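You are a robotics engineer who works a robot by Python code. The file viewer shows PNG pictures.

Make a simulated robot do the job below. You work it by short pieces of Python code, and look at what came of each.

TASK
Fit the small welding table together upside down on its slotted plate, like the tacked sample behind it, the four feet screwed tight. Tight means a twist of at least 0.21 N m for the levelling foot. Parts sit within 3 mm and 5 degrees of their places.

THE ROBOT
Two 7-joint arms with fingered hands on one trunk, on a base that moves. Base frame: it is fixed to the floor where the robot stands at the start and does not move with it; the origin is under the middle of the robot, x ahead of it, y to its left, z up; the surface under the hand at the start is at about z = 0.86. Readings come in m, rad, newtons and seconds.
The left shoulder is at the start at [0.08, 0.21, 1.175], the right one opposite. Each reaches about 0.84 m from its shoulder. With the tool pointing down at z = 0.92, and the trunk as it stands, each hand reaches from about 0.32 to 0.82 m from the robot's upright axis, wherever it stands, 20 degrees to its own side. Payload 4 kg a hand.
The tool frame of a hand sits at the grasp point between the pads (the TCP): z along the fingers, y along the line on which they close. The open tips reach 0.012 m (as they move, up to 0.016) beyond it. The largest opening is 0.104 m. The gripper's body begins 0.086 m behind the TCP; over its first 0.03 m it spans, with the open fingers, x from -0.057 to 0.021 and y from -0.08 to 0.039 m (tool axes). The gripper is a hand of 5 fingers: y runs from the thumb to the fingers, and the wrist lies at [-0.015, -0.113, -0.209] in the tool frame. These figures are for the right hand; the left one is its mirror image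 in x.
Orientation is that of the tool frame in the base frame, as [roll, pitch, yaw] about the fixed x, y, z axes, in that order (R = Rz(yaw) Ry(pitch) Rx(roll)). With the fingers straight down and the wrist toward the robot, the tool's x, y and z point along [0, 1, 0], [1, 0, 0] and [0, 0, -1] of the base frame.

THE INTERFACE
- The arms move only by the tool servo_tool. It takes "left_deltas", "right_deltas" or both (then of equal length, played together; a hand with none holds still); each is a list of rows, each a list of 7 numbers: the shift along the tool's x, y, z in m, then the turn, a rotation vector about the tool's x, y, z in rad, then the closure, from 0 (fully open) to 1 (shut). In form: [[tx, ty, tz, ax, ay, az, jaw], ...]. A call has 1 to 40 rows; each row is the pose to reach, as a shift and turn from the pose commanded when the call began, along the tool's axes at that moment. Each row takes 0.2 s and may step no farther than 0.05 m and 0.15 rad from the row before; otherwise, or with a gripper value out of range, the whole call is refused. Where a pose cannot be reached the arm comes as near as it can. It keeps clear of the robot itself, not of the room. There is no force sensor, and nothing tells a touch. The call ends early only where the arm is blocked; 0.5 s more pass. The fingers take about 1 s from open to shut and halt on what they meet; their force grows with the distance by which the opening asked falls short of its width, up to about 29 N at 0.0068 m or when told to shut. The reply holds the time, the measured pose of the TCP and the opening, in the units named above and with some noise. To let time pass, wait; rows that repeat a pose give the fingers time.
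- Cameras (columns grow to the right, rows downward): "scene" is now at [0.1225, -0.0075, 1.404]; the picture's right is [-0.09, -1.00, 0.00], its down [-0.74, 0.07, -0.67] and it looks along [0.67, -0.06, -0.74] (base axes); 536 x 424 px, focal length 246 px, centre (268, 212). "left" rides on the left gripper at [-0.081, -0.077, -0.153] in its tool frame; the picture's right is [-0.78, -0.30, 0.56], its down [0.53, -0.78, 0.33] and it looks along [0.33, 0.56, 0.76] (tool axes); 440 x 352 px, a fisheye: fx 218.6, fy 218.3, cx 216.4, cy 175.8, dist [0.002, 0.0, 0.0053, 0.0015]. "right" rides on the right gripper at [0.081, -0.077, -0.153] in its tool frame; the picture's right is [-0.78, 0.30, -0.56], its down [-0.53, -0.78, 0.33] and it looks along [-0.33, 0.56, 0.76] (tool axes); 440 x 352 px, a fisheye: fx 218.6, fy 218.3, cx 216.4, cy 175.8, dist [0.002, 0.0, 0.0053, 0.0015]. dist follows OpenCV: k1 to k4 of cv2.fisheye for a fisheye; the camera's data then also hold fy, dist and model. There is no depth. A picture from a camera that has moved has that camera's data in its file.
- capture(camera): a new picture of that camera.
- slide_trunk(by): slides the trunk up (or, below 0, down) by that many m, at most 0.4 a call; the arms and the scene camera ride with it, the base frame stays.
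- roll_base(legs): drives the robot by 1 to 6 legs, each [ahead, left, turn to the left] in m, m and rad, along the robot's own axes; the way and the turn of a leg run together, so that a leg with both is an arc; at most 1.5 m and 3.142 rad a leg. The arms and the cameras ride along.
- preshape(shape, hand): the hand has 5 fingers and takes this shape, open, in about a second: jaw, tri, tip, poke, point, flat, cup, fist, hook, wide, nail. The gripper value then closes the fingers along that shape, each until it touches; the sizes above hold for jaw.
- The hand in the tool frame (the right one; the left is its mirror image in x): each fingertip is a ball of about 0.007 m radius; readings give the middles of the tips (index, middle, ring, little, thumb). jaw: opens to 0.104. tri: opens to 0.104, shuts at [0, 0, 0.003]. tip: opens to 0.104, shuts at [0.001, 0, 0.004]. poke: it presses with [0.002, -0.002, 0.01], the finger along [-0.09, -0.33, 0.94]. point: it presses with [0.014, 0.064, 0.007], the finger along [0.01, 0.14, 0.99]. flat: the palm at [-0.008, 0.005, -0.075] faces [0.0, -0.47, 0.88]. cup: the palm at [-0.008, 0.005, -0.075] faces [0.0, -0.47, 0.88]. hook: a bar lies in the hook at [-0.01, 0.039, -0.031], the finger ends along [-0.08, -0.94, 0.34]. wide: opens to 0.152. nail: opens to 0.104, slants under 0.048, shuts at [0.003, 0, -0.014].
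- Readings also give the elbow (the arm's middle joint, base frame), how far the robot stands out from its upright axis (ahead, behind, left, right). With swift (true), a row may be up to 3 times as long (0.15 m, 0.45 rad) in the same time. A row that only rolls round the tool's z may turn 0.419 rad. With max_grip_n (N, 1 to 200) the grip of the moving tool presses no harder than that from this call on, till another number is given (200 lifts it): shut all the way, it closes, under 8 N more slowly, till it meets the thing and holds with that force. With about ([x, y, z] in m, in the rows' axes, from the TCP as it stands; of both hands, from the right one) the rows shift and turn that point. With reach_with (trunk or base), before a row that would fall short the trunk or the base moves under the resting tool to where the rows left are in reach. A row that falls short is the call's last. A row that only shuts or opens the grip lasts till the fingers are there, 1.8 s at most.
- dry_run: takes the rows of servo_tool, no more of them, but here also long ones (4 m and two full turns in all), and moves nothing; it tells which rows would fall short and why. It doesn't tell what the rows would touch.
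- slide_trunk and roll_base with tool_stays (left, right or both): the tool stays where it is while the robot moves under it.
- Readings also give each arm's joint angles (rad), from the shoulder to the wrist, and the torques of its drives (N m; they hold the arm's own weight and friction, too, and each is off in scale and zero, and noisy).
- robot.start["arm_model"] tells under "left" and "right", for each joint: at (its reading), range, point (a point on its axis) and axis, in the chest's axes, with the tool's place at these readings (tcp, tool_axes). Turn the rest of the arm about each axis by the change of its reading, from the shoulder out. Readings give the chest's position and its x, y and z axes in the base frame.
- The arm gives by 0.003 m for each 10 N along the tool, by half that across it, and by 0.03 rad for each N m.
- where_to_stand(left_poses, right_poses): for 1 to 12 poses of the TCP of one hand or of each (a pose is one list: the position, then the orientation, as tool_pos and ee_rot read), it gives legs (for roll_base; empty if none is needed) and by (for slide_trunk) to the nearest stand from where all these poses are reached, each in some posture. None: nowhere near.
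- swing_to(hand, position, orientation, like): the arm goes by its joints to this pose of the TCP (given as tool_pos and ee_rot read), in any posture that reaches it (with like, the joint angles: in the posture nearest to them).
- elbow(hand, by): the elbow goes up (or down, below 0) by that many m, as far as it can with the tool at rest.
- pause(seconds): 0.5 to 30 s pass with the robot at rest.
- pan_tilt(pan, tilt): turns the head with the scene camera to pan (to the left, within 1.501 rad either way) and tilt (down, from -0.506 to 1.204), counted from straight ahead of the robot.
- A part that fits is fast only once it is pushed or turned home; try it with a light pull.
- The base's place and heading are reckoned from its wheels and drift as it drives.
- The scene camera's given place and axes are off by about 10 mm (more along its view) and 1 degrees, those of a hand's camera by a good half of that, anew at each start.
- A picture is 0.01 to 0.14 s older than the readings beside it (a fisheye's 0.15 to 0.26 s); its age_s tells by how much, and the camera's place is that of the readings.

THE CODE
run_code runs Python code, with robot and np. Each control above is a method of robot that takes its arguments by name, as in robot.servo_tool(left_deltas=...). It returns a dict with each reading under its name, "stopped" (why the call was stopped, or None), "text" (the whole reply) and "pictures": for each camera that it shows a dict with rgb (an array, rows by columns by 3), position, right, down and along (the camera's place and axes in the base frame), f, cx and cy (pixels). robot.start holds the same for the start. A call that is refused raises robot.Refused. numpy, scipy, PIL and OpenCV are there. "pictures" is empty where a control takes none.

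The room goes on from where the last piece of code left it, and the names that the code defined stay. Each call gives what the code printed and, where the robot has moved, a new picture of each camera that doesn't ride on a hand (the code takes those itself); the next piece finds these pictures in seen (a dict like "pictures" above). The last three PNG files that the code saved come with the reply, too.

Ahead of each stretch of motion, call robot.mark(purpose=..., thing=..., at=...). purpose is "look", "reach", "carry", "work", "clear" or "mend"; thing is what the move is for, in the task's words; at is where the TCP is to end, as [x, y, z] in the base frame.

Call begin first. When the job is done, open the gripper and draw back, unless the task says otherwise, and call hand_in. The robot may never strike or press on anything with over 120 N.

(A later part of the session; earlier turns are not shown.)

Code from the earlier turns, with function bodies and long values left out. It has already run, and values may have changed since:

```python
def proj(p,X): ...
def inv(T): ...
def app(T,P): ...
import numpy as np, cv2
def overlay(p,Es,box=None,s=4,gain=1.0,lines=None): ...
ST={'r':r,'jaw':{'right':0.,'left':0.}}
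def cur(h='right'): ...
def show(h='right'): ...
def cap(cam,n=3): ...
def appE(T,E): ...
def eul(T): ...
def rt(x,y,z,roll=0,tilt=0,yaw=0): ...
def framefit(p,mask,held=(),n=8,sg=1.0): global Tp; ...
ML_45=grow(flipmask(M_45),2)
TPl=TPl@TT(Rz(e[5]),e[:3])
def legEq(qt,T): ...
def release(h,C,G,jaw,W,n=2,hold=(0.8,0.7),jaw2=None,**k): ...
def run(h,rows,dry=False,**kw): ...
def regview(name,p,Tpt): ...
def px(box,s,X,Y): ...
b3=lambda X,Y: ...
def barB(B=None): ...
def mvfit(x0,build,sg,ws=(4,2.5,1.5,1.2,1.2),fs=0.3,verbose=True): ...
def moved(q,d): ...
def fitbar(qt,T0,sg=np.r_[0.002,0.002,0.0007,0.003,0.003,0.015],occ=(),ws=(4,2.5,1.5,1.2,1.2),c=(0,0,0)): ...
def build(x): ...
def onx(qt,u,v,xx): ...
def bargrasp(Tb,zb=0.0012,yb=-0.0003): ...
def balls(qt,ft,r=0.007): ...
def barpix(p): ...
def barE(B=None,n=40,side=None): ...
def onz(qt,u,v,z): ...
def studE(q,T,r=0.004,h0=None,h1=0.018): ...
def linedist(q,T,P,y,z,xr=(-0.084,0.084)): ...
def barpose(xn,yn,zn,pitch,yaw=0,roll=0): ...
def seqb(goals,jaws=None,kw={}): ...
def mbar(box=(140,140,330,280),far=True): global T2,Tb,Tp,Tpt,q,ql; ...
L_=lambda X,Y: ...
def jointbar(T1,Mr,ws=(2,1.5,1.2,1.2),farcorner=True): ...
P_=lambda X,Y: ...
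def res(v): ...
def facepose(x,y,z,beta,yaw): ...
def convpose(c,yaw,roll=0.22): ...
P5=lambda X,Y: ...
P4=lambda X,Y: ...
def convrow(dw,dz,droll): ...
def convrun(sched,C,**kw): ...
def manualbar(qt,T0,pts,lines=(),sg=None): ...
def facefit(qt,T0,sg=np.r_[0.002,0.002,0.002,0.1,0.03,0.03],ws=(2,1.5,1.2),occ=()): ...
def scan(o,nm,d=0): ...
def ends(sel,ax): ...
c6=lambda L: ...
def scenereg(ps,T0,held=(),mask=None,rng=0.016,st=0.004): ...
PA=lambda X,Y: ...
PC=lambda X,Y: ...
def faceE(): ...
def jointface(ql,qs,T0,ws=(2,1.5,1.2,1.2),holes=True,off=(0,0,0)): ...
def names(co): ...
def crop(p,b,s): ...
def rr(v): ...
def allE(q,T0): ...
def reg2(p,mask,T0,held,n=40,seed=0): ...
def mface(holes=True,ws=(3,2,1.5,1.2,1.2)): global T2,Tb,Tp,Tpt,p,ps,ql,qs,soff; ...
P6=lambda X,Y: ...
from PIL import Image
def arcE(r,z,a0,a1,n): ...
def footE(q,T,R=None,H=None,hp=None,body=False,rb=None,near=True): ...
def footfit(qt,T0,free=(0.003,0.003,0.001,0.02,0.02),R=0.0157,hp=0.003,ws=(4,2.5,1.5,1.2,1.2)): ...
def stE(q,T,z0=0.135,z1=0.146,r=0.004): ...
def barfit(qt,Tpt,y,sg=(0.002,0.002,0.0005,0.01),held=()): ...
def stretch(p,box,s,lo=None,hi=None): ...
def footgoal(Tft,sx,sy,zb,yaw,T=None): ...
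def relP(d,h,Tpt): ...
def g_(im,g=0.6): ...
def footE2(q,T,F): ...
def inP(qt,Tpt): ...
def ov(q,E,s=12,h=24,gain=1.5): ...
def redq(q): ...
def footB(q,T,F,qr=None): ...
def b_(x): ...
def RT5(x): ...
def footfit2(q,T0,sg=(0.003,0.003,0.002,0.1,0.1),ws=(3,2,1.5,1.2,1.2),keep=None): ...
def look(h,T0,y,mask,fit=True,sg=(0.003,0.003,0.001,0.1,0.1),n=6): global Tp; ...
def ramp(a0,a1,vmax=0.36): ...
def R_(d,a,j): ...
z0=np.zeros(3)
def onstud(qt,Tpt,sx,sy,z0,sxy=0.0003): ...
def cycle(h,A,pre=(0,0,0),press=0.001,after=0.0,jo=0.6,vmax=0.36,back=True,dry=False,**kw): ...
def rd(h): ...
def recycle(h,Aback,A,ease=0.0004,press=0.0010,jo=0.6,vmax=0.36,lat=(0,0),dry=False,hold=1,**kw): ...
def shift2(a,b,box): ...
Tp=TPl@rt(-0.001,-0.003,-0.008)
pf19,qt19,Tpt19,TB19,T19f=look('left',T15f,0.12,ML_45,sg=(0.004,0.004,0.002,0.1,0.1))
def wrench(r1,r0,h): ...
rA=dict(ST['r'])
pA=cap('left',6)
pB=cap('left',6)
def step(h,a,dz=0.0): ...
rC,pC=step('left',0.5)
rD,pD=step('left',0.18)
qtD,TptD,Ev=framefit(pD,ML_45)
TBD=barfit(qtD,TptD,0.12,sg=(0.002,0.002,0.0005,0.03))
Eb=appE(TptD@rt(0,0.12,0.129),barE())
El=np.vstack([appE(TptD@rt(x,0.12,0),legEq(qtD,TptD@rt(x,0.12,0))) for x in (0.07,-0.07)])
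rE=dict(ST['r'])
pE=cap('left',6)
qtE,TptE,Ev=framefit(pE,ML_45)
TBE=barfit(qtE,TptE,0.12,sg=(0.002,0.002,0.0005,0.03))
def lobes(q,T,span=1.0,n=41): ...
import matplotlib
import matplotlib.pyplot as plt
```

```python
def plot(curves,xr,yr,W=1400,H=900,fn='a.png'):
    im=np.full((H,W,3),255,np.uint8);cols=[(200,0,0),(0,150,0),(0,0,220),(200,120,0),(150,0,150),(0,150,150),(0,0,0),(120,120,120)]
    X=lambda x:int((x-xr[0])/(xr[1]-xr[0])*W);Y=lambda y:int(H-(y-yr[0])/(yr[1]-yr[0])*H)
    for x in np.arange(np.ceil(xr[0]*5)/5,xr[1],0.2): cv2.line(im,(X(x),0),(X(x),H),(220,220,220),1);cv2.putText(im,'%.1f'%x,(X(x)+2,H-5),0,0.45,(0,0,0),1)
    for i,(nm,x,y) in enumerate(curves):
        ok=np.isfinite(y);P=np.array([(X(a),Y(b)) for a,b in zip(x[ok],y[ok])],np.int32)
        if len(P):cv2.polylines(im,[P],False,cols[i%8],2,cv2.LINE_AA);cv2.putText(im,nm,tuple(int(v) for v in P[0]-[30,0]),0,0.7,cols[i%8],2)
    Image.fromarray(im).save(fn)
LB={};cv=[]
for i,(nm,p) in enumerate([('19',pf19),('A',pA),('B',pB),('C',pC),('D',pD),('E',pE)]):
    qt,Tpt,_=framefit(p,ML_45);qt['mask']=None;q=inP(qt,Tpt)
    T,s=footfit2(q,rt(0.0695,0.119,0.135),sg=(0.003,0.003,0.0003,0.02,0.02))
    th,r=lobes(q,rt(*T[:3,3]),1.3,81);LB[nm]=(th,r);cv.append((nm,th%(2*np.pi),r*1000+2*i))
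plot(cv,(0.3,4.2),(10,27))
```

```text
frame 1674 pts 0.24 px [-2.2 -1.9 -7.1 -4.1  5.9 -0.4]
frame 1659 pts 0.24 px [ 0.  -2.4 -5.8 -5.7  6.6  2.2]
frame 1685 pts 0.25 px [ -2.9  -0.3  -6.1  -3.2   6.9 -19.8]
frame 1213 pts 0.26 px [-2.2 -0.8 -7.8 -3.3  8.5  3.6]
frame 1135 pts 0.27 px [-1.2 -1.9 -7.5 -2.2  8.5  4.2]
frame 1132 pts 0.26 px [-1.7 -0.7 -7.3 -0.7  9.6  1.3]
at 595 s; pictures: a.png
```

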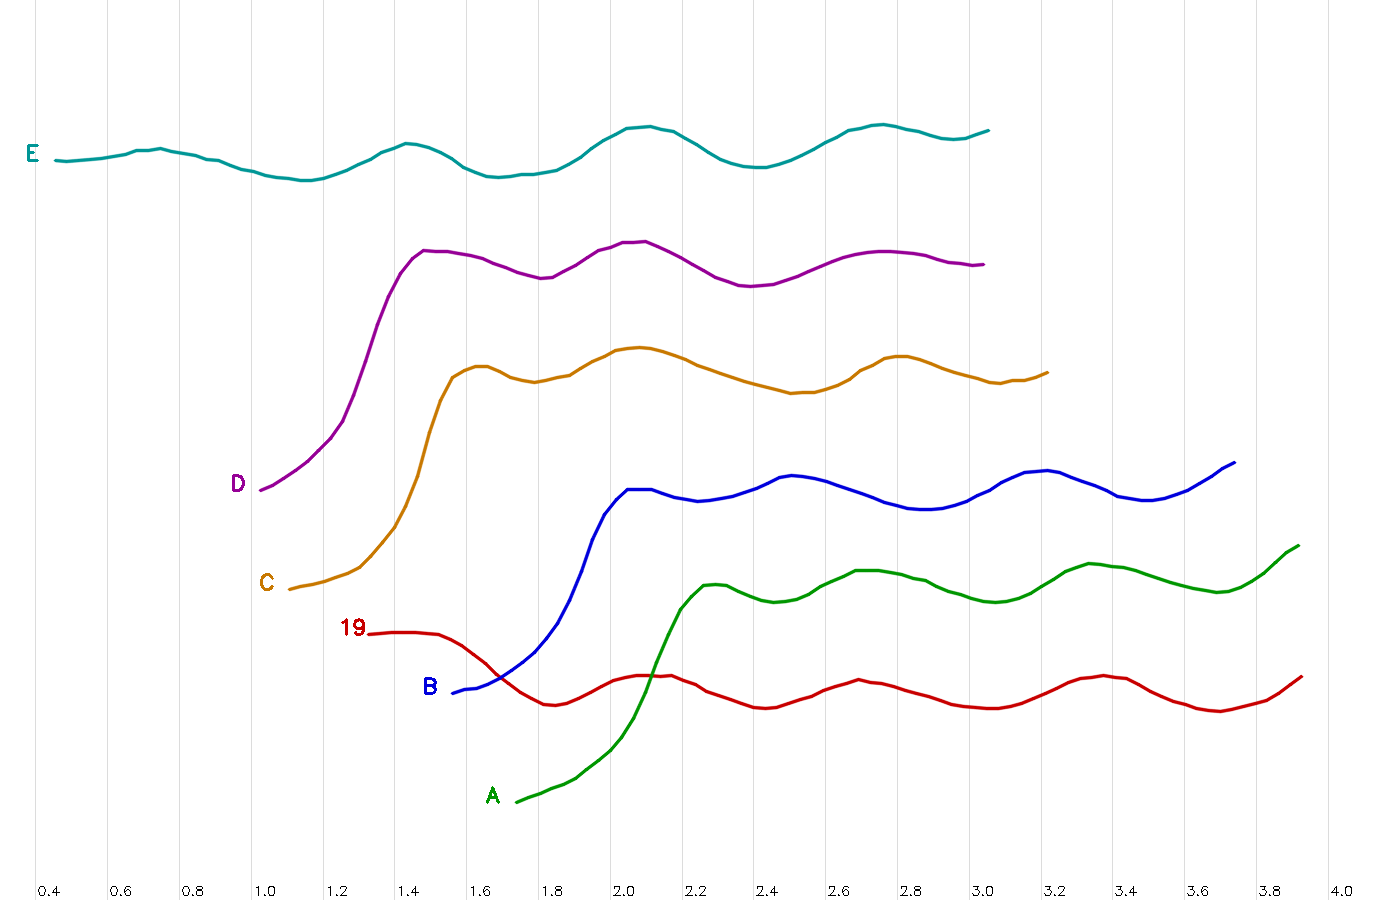

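```python
robot.mark(purpose='work',thing='levelling foot',at=cur('left')[:3,3].round(3).tolist())
u=(0,-0.0005,0)
run('left',[R_(u,0,0.62),R_(u,0,1.0),R_(u,0.0,1.0),R_(u,0.08,1.0),R_(u,0.17,1.0),R_(u,0.25,1.0),R_(u,0.25,1.0)],max_grip_n=200)
rF=dict(ST['r']);rd('left');pF=cap('left',6);wrench(rF,rE,'left');show('left')
def lobephase(p,mask,sx,sy,held,z=0.135):
    qt,Tpt,_=framefit(p,mask);TB=barfit(qt,Tpt,np.sign(sy)*0.12,sg=(0.002,0.002,0.0005,0.03));qt['mask']=None;q=inP(qt,Tpt)
    T,s=footfit2(q,rt(sx,sy,z),sg=(0.003,0.003,0.0003,0.02,0.02))
    th,r=lobes(q,rt(*T[:3,3]),1.2,73);a=th-th.mean();ok=np.isfinite(r)&(r>0.0122)
    if held: ok&=(a>-0.45) if p['cam']=='left' else (a<0.45)
    A=np.c_[np.cos(10*th),np.sin(10*th),np.ones_like(a),a,a*a][ok];c=np.linalg.lstsq(A,r[ok],rcond=None)[0]
    ph=np.arctan2(c[1],c[0])/10%(np.pi/5);by=np.arctan2(TB[1,0],TB[0,0])
    print('lobe phase %.3f amp %.2f  against the bar %.3f'%(ph,np.hypot(*c[:2])*1000,(ph-by)%(np.pi/5)),'foot',(T[:3,3]*1000).round(1),'tool',(inv(Tpt)[:3,3]*1000).round(1));return ph
for p,hd in((pC,1),(pD,1),(pE,0),(pF,1)): lobephase(p,ML_45,0.0695,0.119,hd)
Image.fromarray(np.hstack([g_(crop(p,(185,180,265,255),10),0.7) for p in (pE,pF)])).save('b.png')
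```

```text
tips [[-8.0, 19.8, 4.4], [10.0, 2.0, -1.0], [1.3, -17.0, 0.7]] tau [0.16, 10.86, 1.96, 3.1, 0.46, -2.07, 0.07] w 0.0188
F [-5.   5.1 -0.8] M [ 0.05  0.03 -0.41] sdMz 0.09
left P: [ 71.6 114.6 141.7] rpy [   1.2    -0.26 -139.6 ] open 18.8 q [ 0.64  1.08 -1.66  1.06  1.84 -1.3  -1.75] tau [ 0.2 10.9  2.   3.1  0.5 -2.1  0.1] elbow [-0.    0.42  0.44] t 598.0
frame 1216 pts 0.26 px [-2.2 -0.8 -7.8 -3.2  8.5  4.7]
72 pts 0.24 px
bar [  1.7   0.1   0.8 -32.6] [0.5 0.3 0.5 1.8] holes [[71.7, 117.8, 133.8], [-68.2, 122.4, 133.8]]
lobe phase 0.307 amp 0.19  against the bar 0.339 foot [ 69.9 117.5 135.3] tool [ 67.9 118.6 148.4]
frame 1136 pts 0.27 px [-1.2 -1.9 -7.5 -2.2  8.4  4.3]
73 pts 0.23 px
bar [ -0.1  -0.2   0.7 -37.2] [0.5 0.3 0.4 1.8] holes [[69.9, 117.2, 133.7], [-70.0, 122.4, 133.7]]
lobe phase 0.254 amp 0.34  against the bar 0.292 foot [ 69.3 117.  135.2] tool [ 68.8 118.1 148.4]
frame 1134 pts 0.26 px [-1.7 -0.7 -7.3 -0.6  9.5  1.3]
73 pts 0.30 px
bar [ 0.  -1.   0.7  5.3] [0.6 0.3 0.5 1.8] holes [[70.0, 119.4, 133.7], [-70.0, 118.6, 133.7]]
lobe phase 0.191 amp 0.31  against the bar 0.186 foot [ 69.7 119.5 135.3] tool [ 67.2 119.8 148.6]
frame 923 pts 0.28 px [-1.3 -2.3 -7.4 -1.6  6.5  2. ]
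76 pts 0.36 px
bar [-0.1  3.1  0.4 -6.9] [0.5 0.3 0.4 1.9] holes [[69.9, 122.6, 133.4], [-70.1, 123.6, 133.4]]
lobe phase 0.153 amp 0.17  against the bar 0.160 foot [ 69.7 118.7 135. ] tool [ 71.5 117.1 147.9]
at 598 s; pictures: scene, b.png
```

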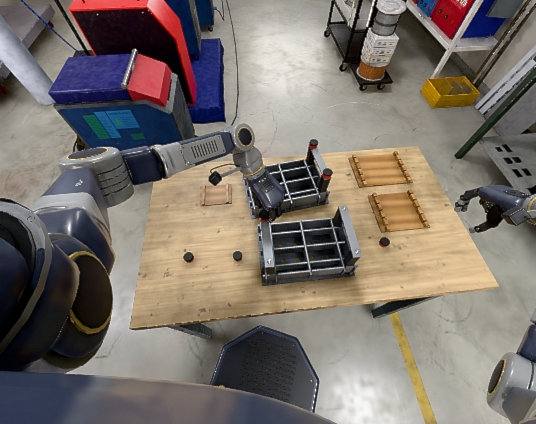

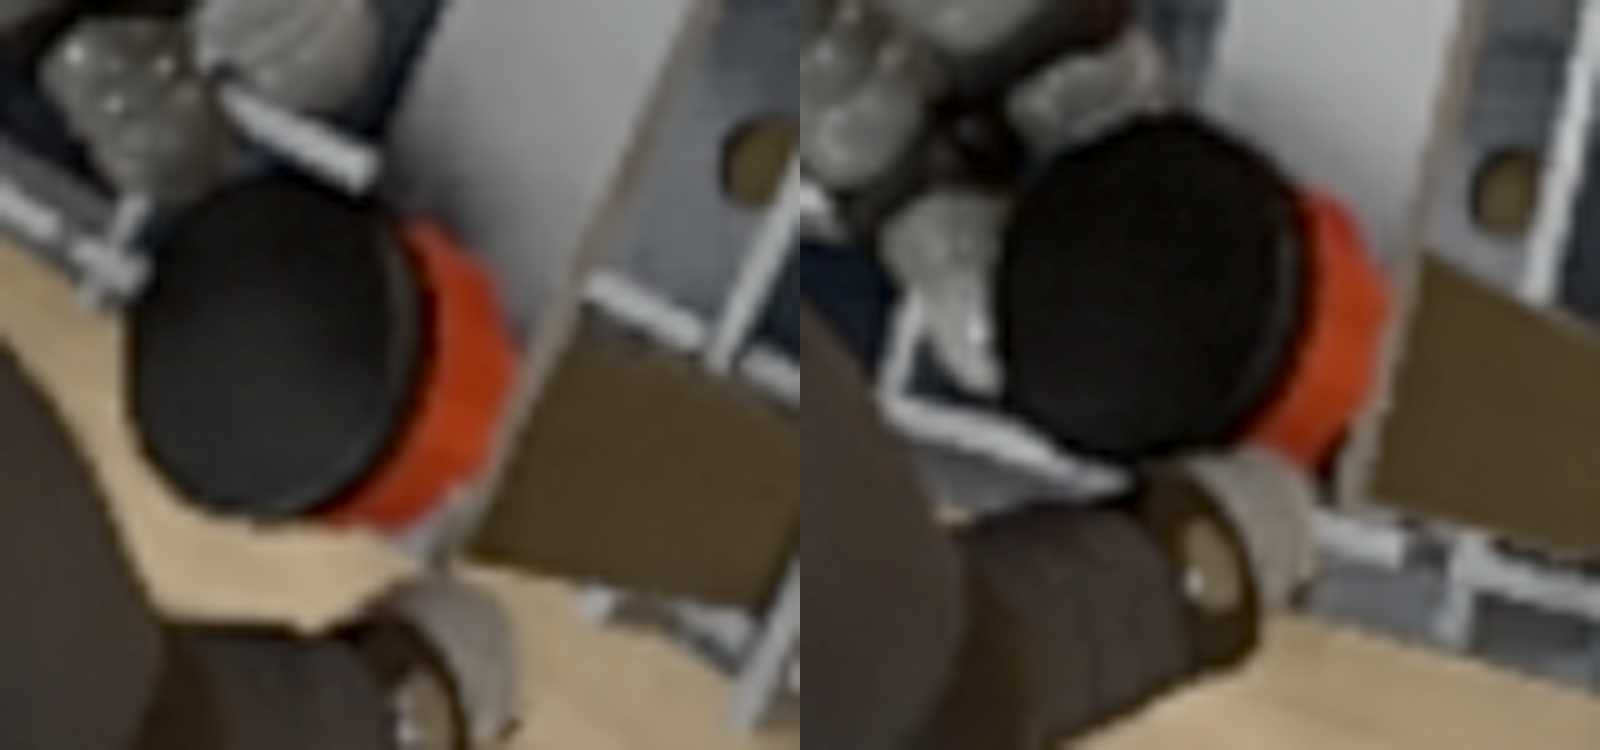

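```python
robot.mark(purpose='clear',thing='levelling foot',at=(Tp@np.array([0.070,0.120,0.20,1]))[:3].round(3).tolist())
run('left',[R_(z0,0,0.56),R_(z0,0,0.56)],max_grip_n=12);rG=dict(ST['r']);rd('left');wrench(rF,rG,'left');show('left')
pG=cap('left',6);lobephase(pG,ML_45,0.0695,0.119,0)
Image.fromarray(np.hstack([g_(crop(p,(185,180,265,255),10),0.7) for p in (pE,pG)])).save('b.png')
Image.fromarray(crop(pG,(0,0,440,352),2.5)).save('a.png')
```

```text
tips [[-9.4, 30.1, 3.3], [7.9, 29.9, 4.2], [-0.5, -31.2, 3.3]] tau [1.29, 13.03, 3.99, 2.67, 0.53, -0.27, 0.12] w 0.046
F [-5.4  3.4 -1.2] M [ 0.06  0.04 -0.41] sdMz 0.09
left P: [ 67.3 116.8 142.4] rpy [   0.57    0.15 -140.56] open 46.0 q [ 0.63  1.08 -1.66  1.06  1.84 -1.31 -1.75] tau [ 1.3 13.   4.   2.7  0.5 -0.3  0.1] elbow [-0.01  0.42  0.43] t 599.7
frame 861 pts 0.31 px [-1.4 -1.  -5.7 -0.1  8.2  1.9]
77 pts 0.19 px
bar [-1.3 -0.2  0.8 -0. ] [0.4 0.3 0.4 1.8] holes [[68.7, 119.8, 133.8], [-71.3, 119.8, 133.8]]
lobe phase 0.432 amp 0.30  against the bar 0.432 foot [ 68.6 120.1 135.1] tool [ 67.9 119.3 147.2]
at 600 s; pictures: scene, b.png, a.png
```

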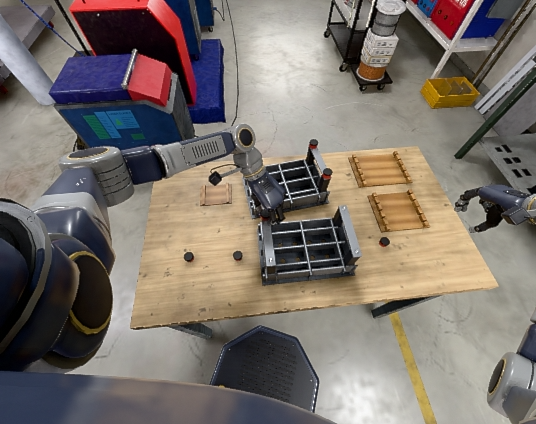

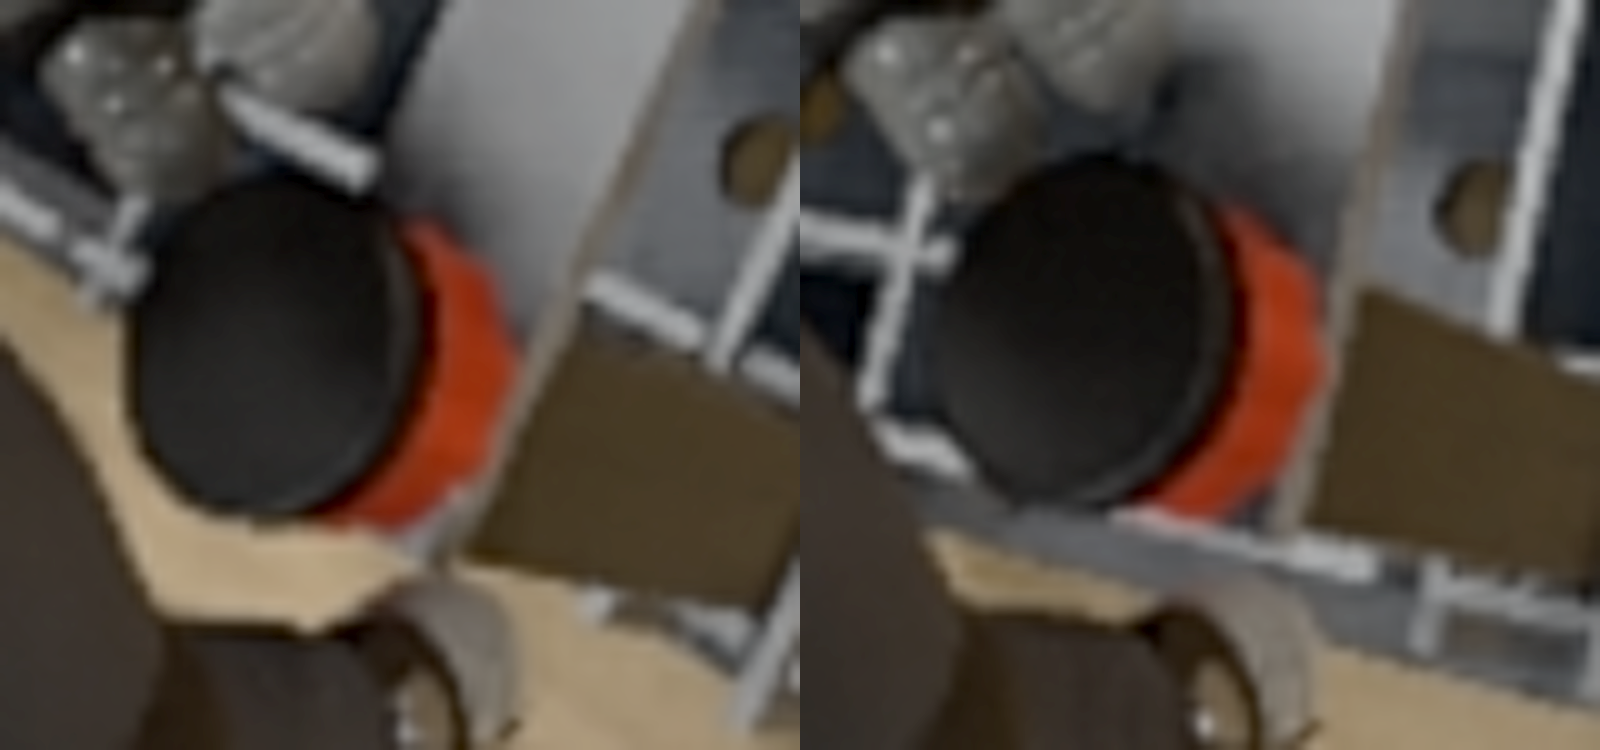

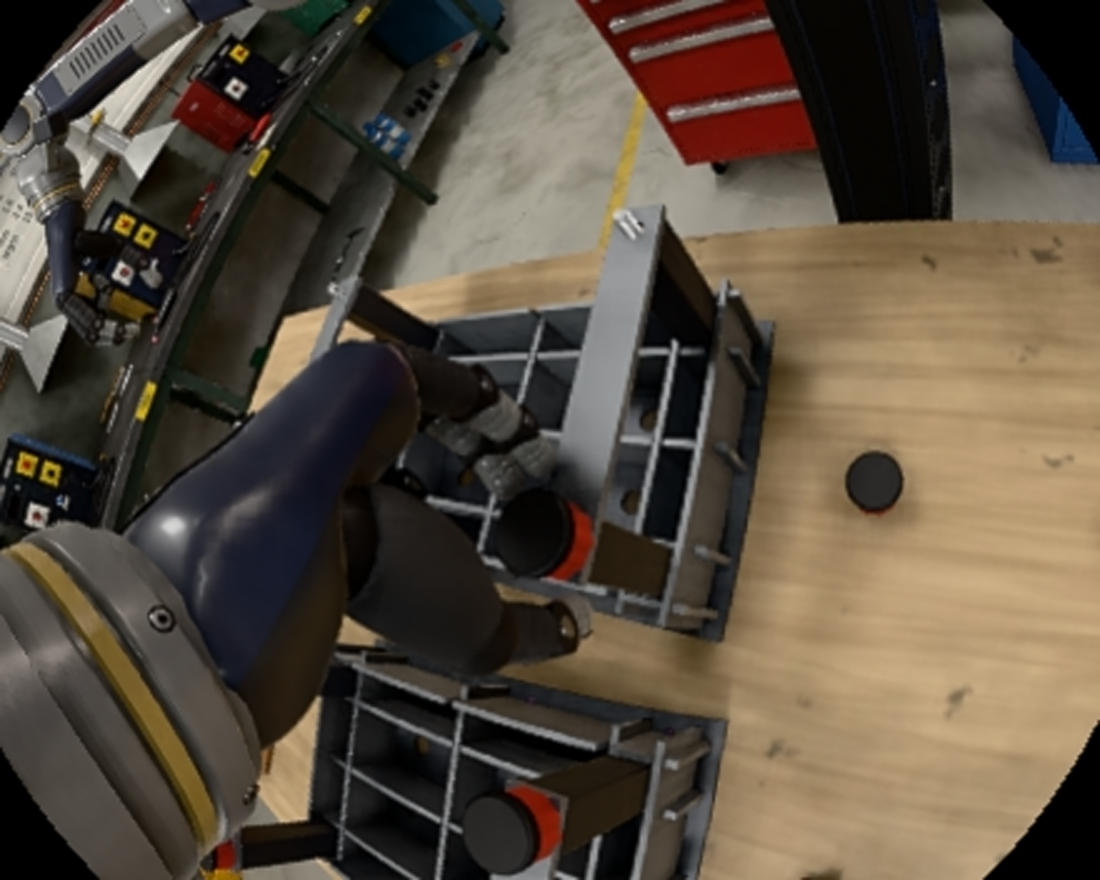

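```python
cv=[]
for i,(nm,p) in enumerate([('D',pD),('E',pE),('F',pF),('G',pG)]):
    qt,Tpt,_=framefit(p,ML_45);qt['mask']=None;q=inP(qt,Tpt)
    T,s=footfit2(q,rt(0.0695,0.12,0.135),sg=(0.004,0.004,0.0003,0.02,0.02),ws=(5,3,2,1.5,1.2));print(eul(T))
    th,r=lobes(q,rt(*T[:3,3]),1.3,81);cv.append((nm,np.unwrap(th),r*1000+2*i))
plot(cv,(0.0,3.4),(10,23))
Image.fromarray(np.hstack([g_(crop(p,(200,185,250,240),11),0.7) for p in (pE,pF,pG)])).save('b.png')
```

```text
frame 1139 pts 0.27 px [-1.2 -1.8 -7.4 -1.3  8.5  4.2]
[ 69.2 117.2 135.2 -25.1   1.8   0. ]
frame 1132 pts 0.26 px [-1.7 -0.7 -7.3 -0.4  9.6  1.2]
[ 69.6 119.5 135.3 -29.  -12.   -0.2]
frame 927 pts 0.29 px [-1.3 -2.3 -7.5 -1.4  6.5  2. ]
[ 67.9 123.  135.3 -39.2  -7.6  -0.1]
frame 863 pts 0.31 px [-1.5 -1.1 -5.8  0.3  8.3  1.8]
[ 68.7 120.2 135.1 -28.5   4.9   0.1]
at 600 s; pictures: a.png, b.png
```

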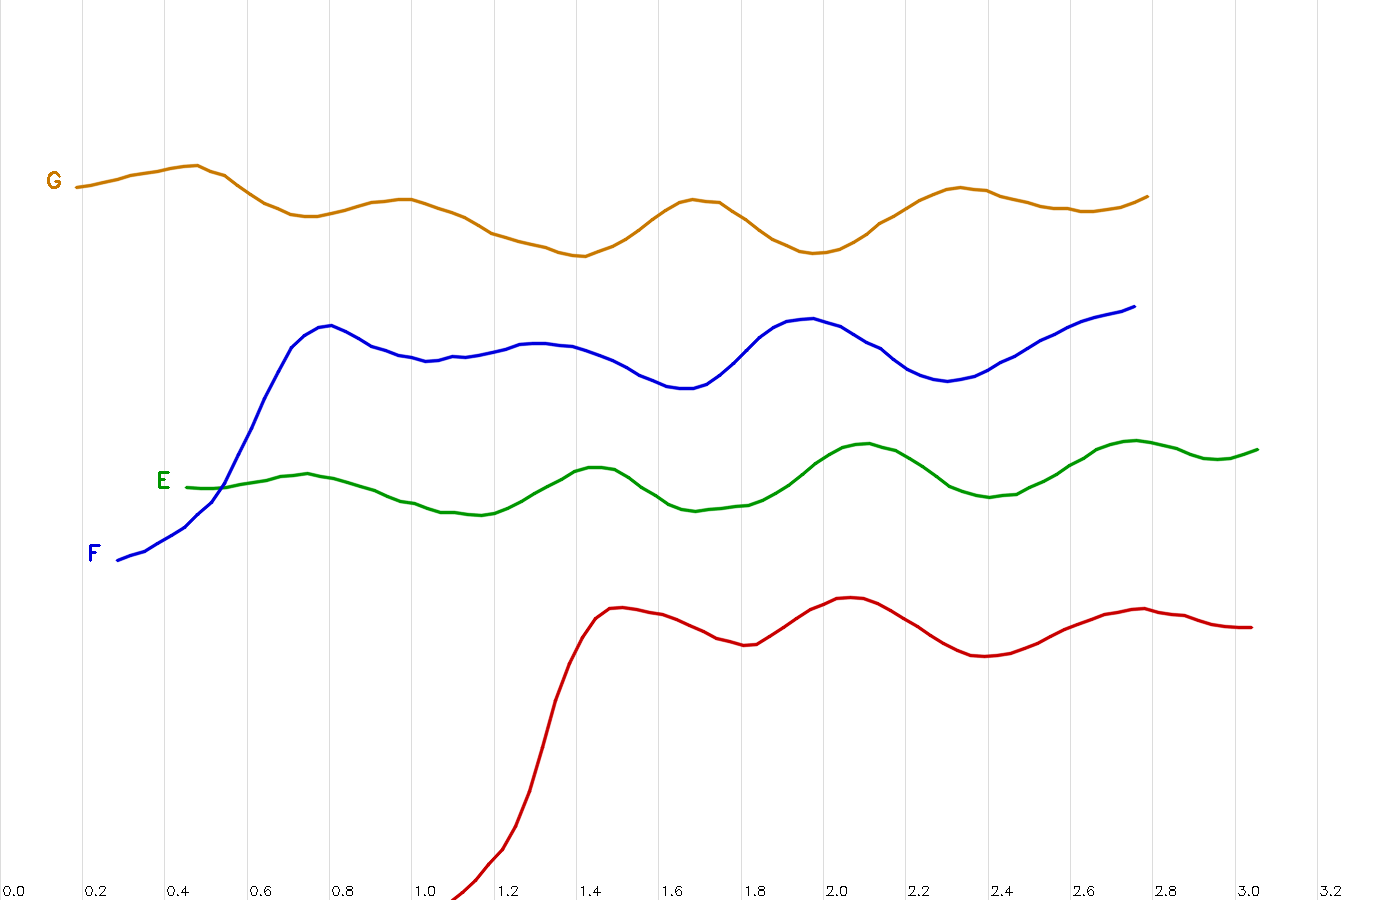

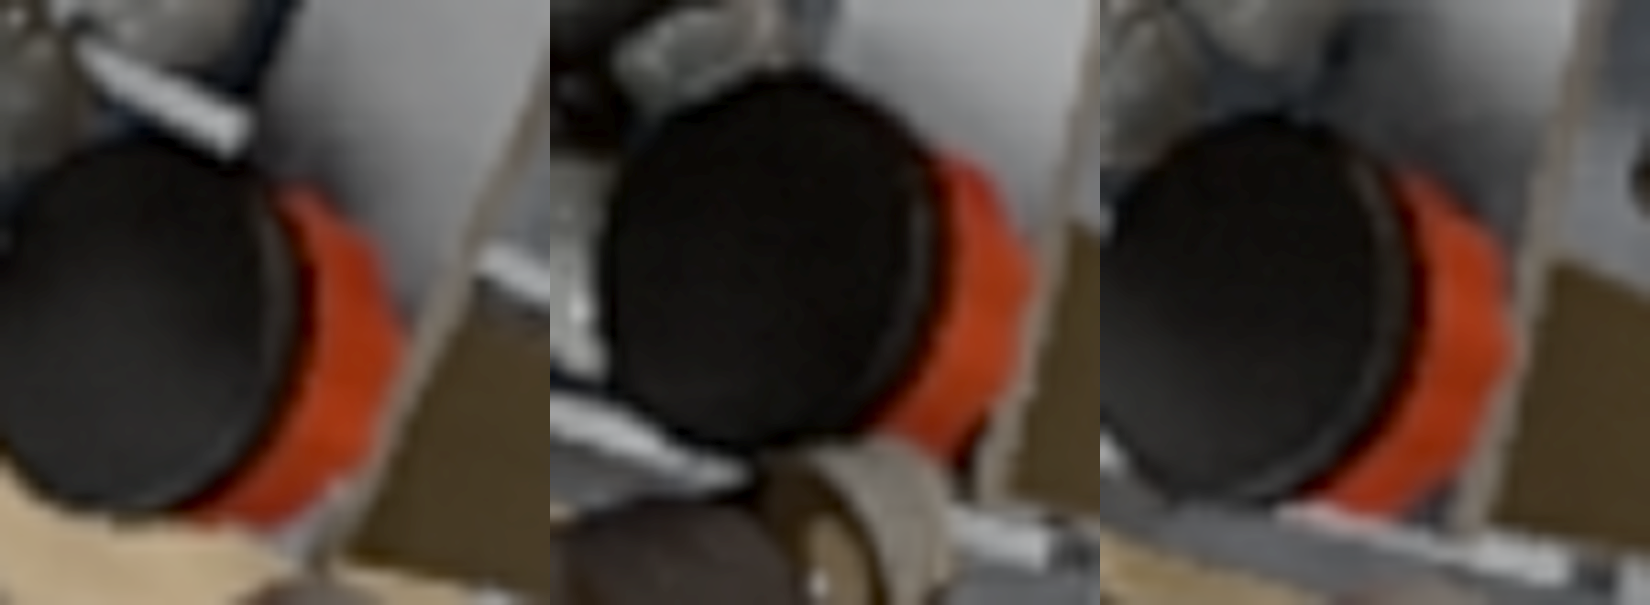

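```python
robot.mark(purpose='mend',thing='levelling foot',at=cur('left')[:3,3].round(3).tolist())
JG=0.83
u=(0.0005,0,0)
run('left',[R_(u,0,0.62),R_(u,0,JG),R_(u,0,JG),R_(u,0,JG)],max_grip_n=24);rH=dict(ST['r']);rd('left');pH=cap('left',6)
def step(h,a,dz=0.0,j=None,lat=(0,0)):
    u=(lat[0],lat[1],dz);j=JG if j is None else j
    run(h,[R_(u,x,j) for x in (list(np.linspace(0.1,a,int(np.ceil((a-0.1)/0.2))+1)) if a>0.12 else [a*0.6,a])]+[R_(u,a,j)]*2)
    r=dict(ST['r']);rd(h);p=cap(h,6);return r,p
rI,pI=step('left',0.2);wrench(rI,rH,'left');wrench(rI,rG,'left')
def curves(lst,mask,sx,sy,z=0.135,fn='a.png'):
    cv=[]
    for i,(nm,p) in enumerate(lst):
        qt,Tpt,_=framefit(p,mask);TB=barfit(qt,Tpt,np.sign(sy)*0.12,sg=(0.002,0.002,0.0005,0.03));qt['mask']=None;q=inP(qt,Tpt)
        T,s=footfit2(q,rt(sx,sy,z),sg=(0.004,0.004,0.0003,0.02,0.02),ws=(5,3,2,1.5,1.2));print(nm,'foot',eul(T)[:3],'in tool',(app(Tpt,T[:3,3])*1000).round(1))
        th,r=lobes(q,rt(*T[:3,3]),1.3,81);th=np.unwrap(th)-np.arctan2(TB[1,0],TB[0,0])
        if cv: th=th-2*np.pi*np.round((th.mean()-cv[0][1].mean())/(2*np.pi))
        cv.append((nm,th,r*1000+2*i))
    lo=min(c[1].min() for c in cv);hi=max(c[1].max() for c in cv);plot(cv,(lo-0.2,hi+0.1),(11,15+2*len(cv)),H=600,fn=fn)
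curves([('E',pE),('G',pG),('H',pH),('I',pI)],ML_45,0.0695,0.12)
Image.fromarray(np.hstack([g_(crop(p,(185,180,265,255),10),0.7) for p in (pH,pI)])).save('b.png')
```

```text
tips [[-8.4, 21.1, 4.3], [9.8, 6.3, 1.2], [0.8, -14.8, 1.6]] tau [-0.2, 9.28, 1.77, 4.09, 1.02, -2.03, 0.27] w 0.019
tips [[-6.6, 19.7, 4.9], [9.3, 7.3, 2.6], [0.4, -15.1, 1.4]] tau [2.4, 10.26, 0.83, 2.32, -0.14, -2.7, 0.38] w 0.0162
F [2.  6.1 0.1] M [-0.04  0.02  0.03] sdMz 0.09
F [-6.1  8.4 -1.6] M [ 0.    0.02 -0.15] sdMz 0.09
frame 1135 pts 0.26 px [-1.7 -0.7 -7.3 -0.1  9.7  1.1]
73 pts 0.30 px
bar [ 0.  -0.9  0.7  5.4] [0.7 0.3 0.5 1.8] holes [[70.0, 119.5, 133.7], [-70.0, 118.7, 133.7]]
E foot [ 69.6 119.6 135.3] in tool [ 1.8 -1.3 13.3]
frame 861 pts 0.30 px [-1.3 -0.9 -5.7  1.6 10.1  1.2]
70 pts 0.26 px
bar [ 1.  -0.2  0.3  0. ] [0.4 0.3 0.4 1.9] holes [[71.0, 119.8, 133.3], [-69.0, 119.8, 133.3]]
G foot [ 68.2 120.4 135.1] in tool [-0.5 -1.1 12. ]
frame 950 pts 0.29 px [-1.7 -0.8 -6.1  0.4  5.4  2.3]
79 pts 0.31 px
bar [-0.8  2.7  0.4 -4.6] [0.2 0.2 0.4 1.8] holes [[69.2, 122.3, 133.4], [-70.8, 123.0, 133.4]]
H foot [ 67.1 122.6 135.2] in tool [-8.4  1.9 12.5]
frame 718 pts 0.29 px [-3.3 -2.6 -7.5  1.4  4.1  1.5]
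71 pts 0.38 px
bar [-1.2  3.7  0.4 -2.8] [0.2 0.3 0.4 2. ] holes [[68.8, 123.5, 133.4], [-71.2, 123.9, 133.4]]
I foot [ 67.3 124.  135.3] in tool [-11.2   0.8  13.1]
at 603 s; pictures: scene, a.png, b.png
```

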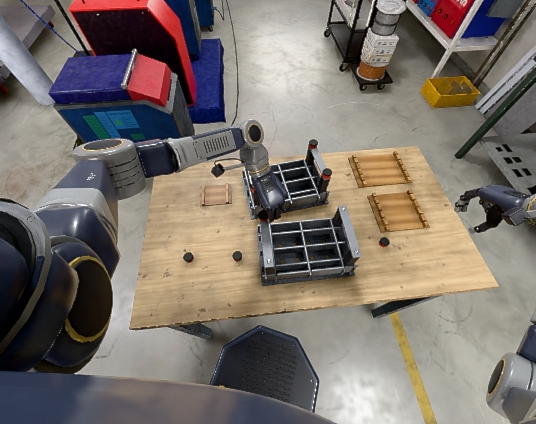

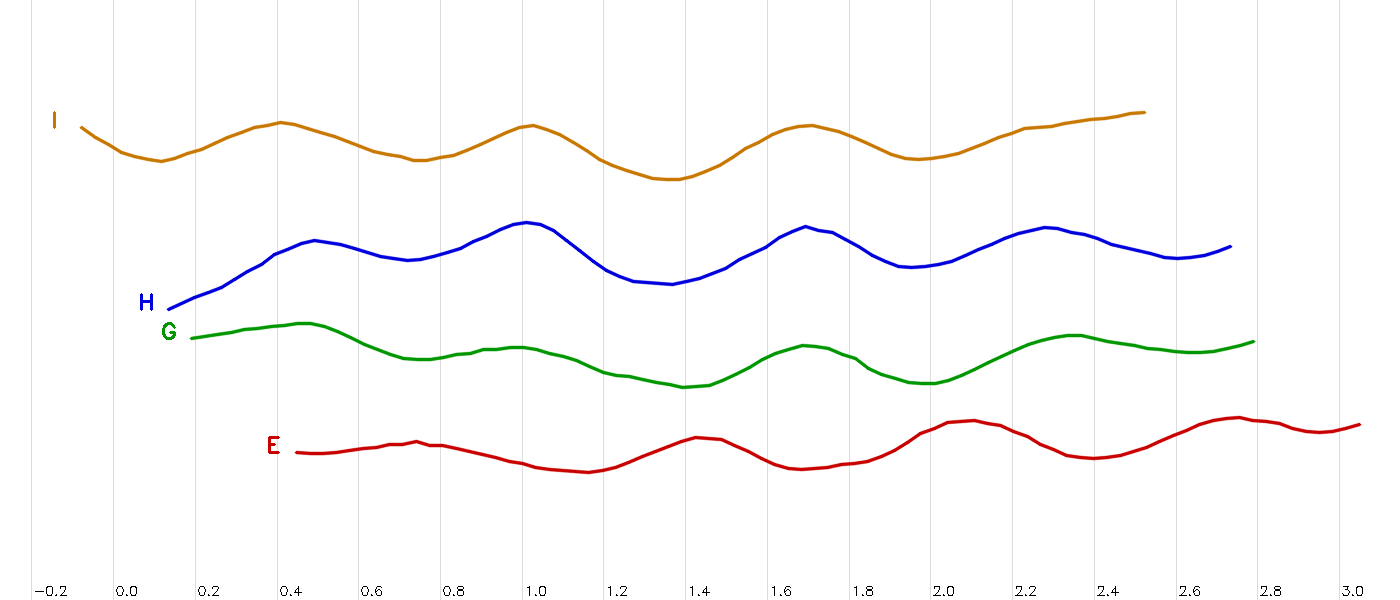

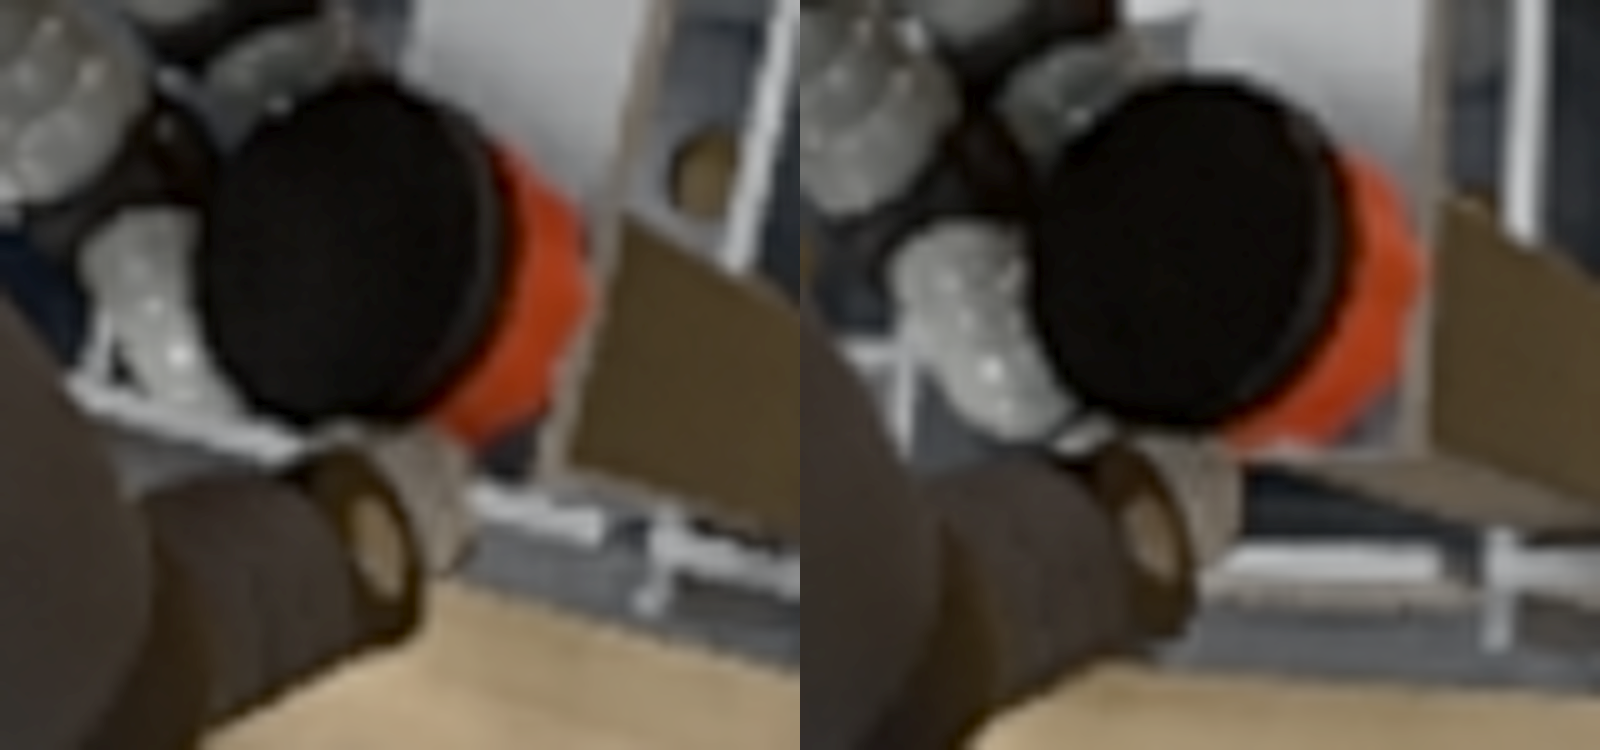

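```python
up=np.array([0,0,-0.0068])
rows=[R_(z0,0,0.56),R_(z0,0,0.56),R_(up*0.6,-0.03,0.52),R_(up,-0.12,0.52)]+[R_(up,a,0.52) for a in ramp(-0.12,-1.62,0.38)]+[R_(up,-1.64,0.52)]*2
run('left',rows,max_grip_n=12);show('left');rd('left');rJ=dict(ST['r'])
Tp=TPl@rt(-0.001,-0.002,-0.007)
pJ=cap('left',6)
curves([('E',pE),('I',pI),('J',pJ)],ML_45,0.0695,0.12)
qtJ,TptJ,Ev=framefit(pJ,ML_45);print('tool in P',eul(inv(TptJ)))
Image.fromarray(np.hstack([g_(crop(p,(185,180,265,255),10),0.7) for p in (pf19,pJ)])).save('b.png')
```

```text
left P: [ 68.6 117.2 147.6] rpy [ -0.    -0.61 -57.99] open 50.3 q [ 1.12  0.84 -1.84  1.7   0.72 -0.8   0.14] tau [ 0.3  8.6  4.7  4.5 -0.1  0.6  0. ] elbow [-0.1   0.5   0.38] t 606.8
tips [[-8.9, 32.2, 4.0], [9.9, 31.8, 3.8], [-0.2, -32.6, 3.0]] tau [0.26, 8.62, 4.67, 4.49, -0.1, 0.62, 0.04] w 0.0503
frame 1133 pts 0.27 px [-1.7 -0.7 -7.2  0.   6.3  1.3]
73 pts 0.30 px
bar [ 0.1 -0.9  0.7  7.2] [0.7 0.3 0.5 1.8] holes [[70.1, 119.6, 133.7], [-69.9, 118.6, 133.7]]
E foot [ 70.  119.8 135.2] in tool [ 1.7 -1.4 13. ]
frame 718 pts 0.29 px [-3.3 -2.6 -7.5  1.3  4.7  1.2]
69 pts 0.37 px
bar [-1.3  3.8  0.4 -3.1] [0.2 0.3 0.4 2. ] holes [[68.7, 123.5, 133.4], [-71.3, 124.0, 133.4]]
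I foot [ 67.2 124.  135.3] in tool [-11.1   0.8  13.1]
frame 1751 pts 0.25 px [ 2.6 -3.1 -6.9 -6.   3.3 15.6]
74 pts 0.41 px
bar [-0.8  0.3  1.1  1.6] [0.2 0.1 0.5 1.5] holes [[69.2, 120.4, 134.1], [-70.8, 120.2, 134.1]]
J foot [ 68.8 119.6 135.2] in tool [ 1.7 -0.5 19.7]
frame 1753 pts 0.25 px [ 2.6 -3.1 -7.  -7.5  2.6 16. ]
tool in P [   67.5   118.3   155.1    11.  -3135.  -2601.9]
at 607 s; pictures: scene, a.png, b.png
```

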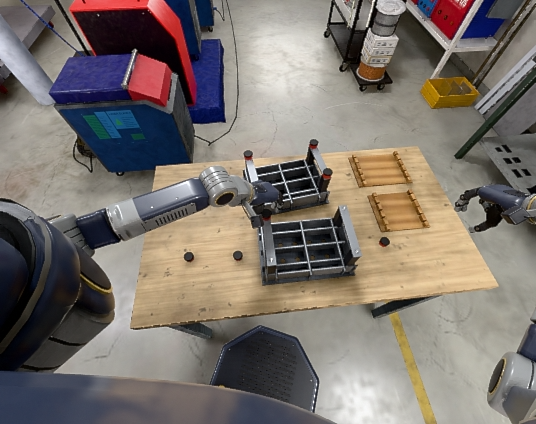

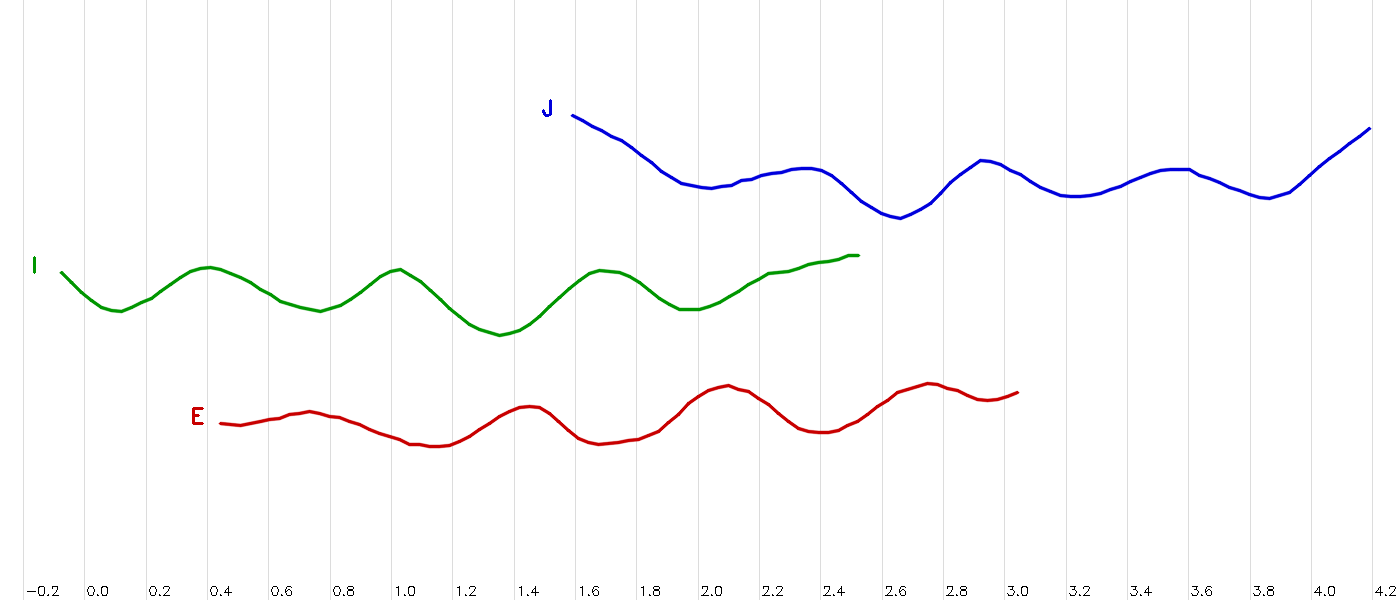

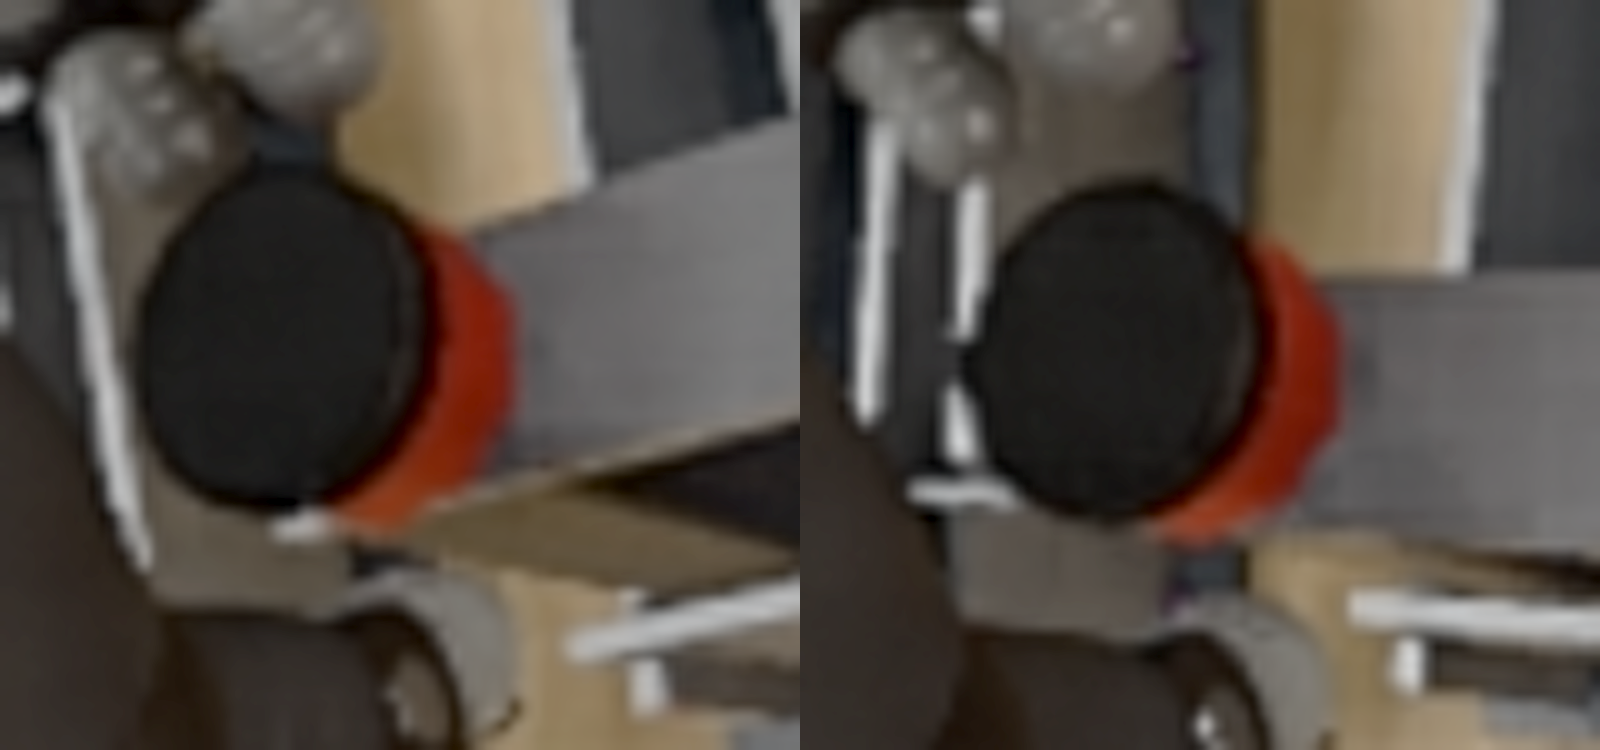

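```python
u=(0,-0.001,0)
run('left',[R_(u,0,0.56),R_(u,0,1.0),R_(u,0,1.0),R_(u,0,1.0)],max_grip_n=20);rK=dict(ST['r']);rd('left');pK=cap('left',6)
curves([('J',pJ),('K',pK)],ML_45,0.0695,0.12)
Image.fromarray(np.hstack([g_(crop(p,(185,180,265,255),10),0.7) for p in (pJ,pK)])).save('b.png')
```

```text
tips [[-9.3, 18.5, 3.9], [8.8, 19.3, 3.1], [0.3, -20.8, 3.3]] tau [0.78, 7.75, 4.66, 4.59, -0.13, 0.76, 0.1] w 0.0244
frame 1755 pts 0.25 px [ 2.6 -3.1 -7.  -7.7  2.5 16. ]
75 pts 0.40 px
bar [-0.7  0.   1.   0.9] [0.2 0.1 0.5 1.5] holes [[69.3, 120.1, 134.0], [-70.7, 120.0, 134.0]]
J foot [ 69.2 119.4 135.2] in tool [ 1.9 -0.4 19.9]
frame 1753 pts 0.26 px [-0.2 -1.3 -6.9 -7.3  2.7  2.9]
75 pts 0.48 px
bar [-0.6 -0.1  0.9 -0.2] [0.2 0.1 0.5 1.6] holes [[69.4, 119.9, 133.9], [-70.6, 119.9, 133.9]]
K foot [ 69.5 119.3 135.1] in tool [ 2.   0.3 19.7]
at 609 s; pictures: scene, a.png, b.png
```

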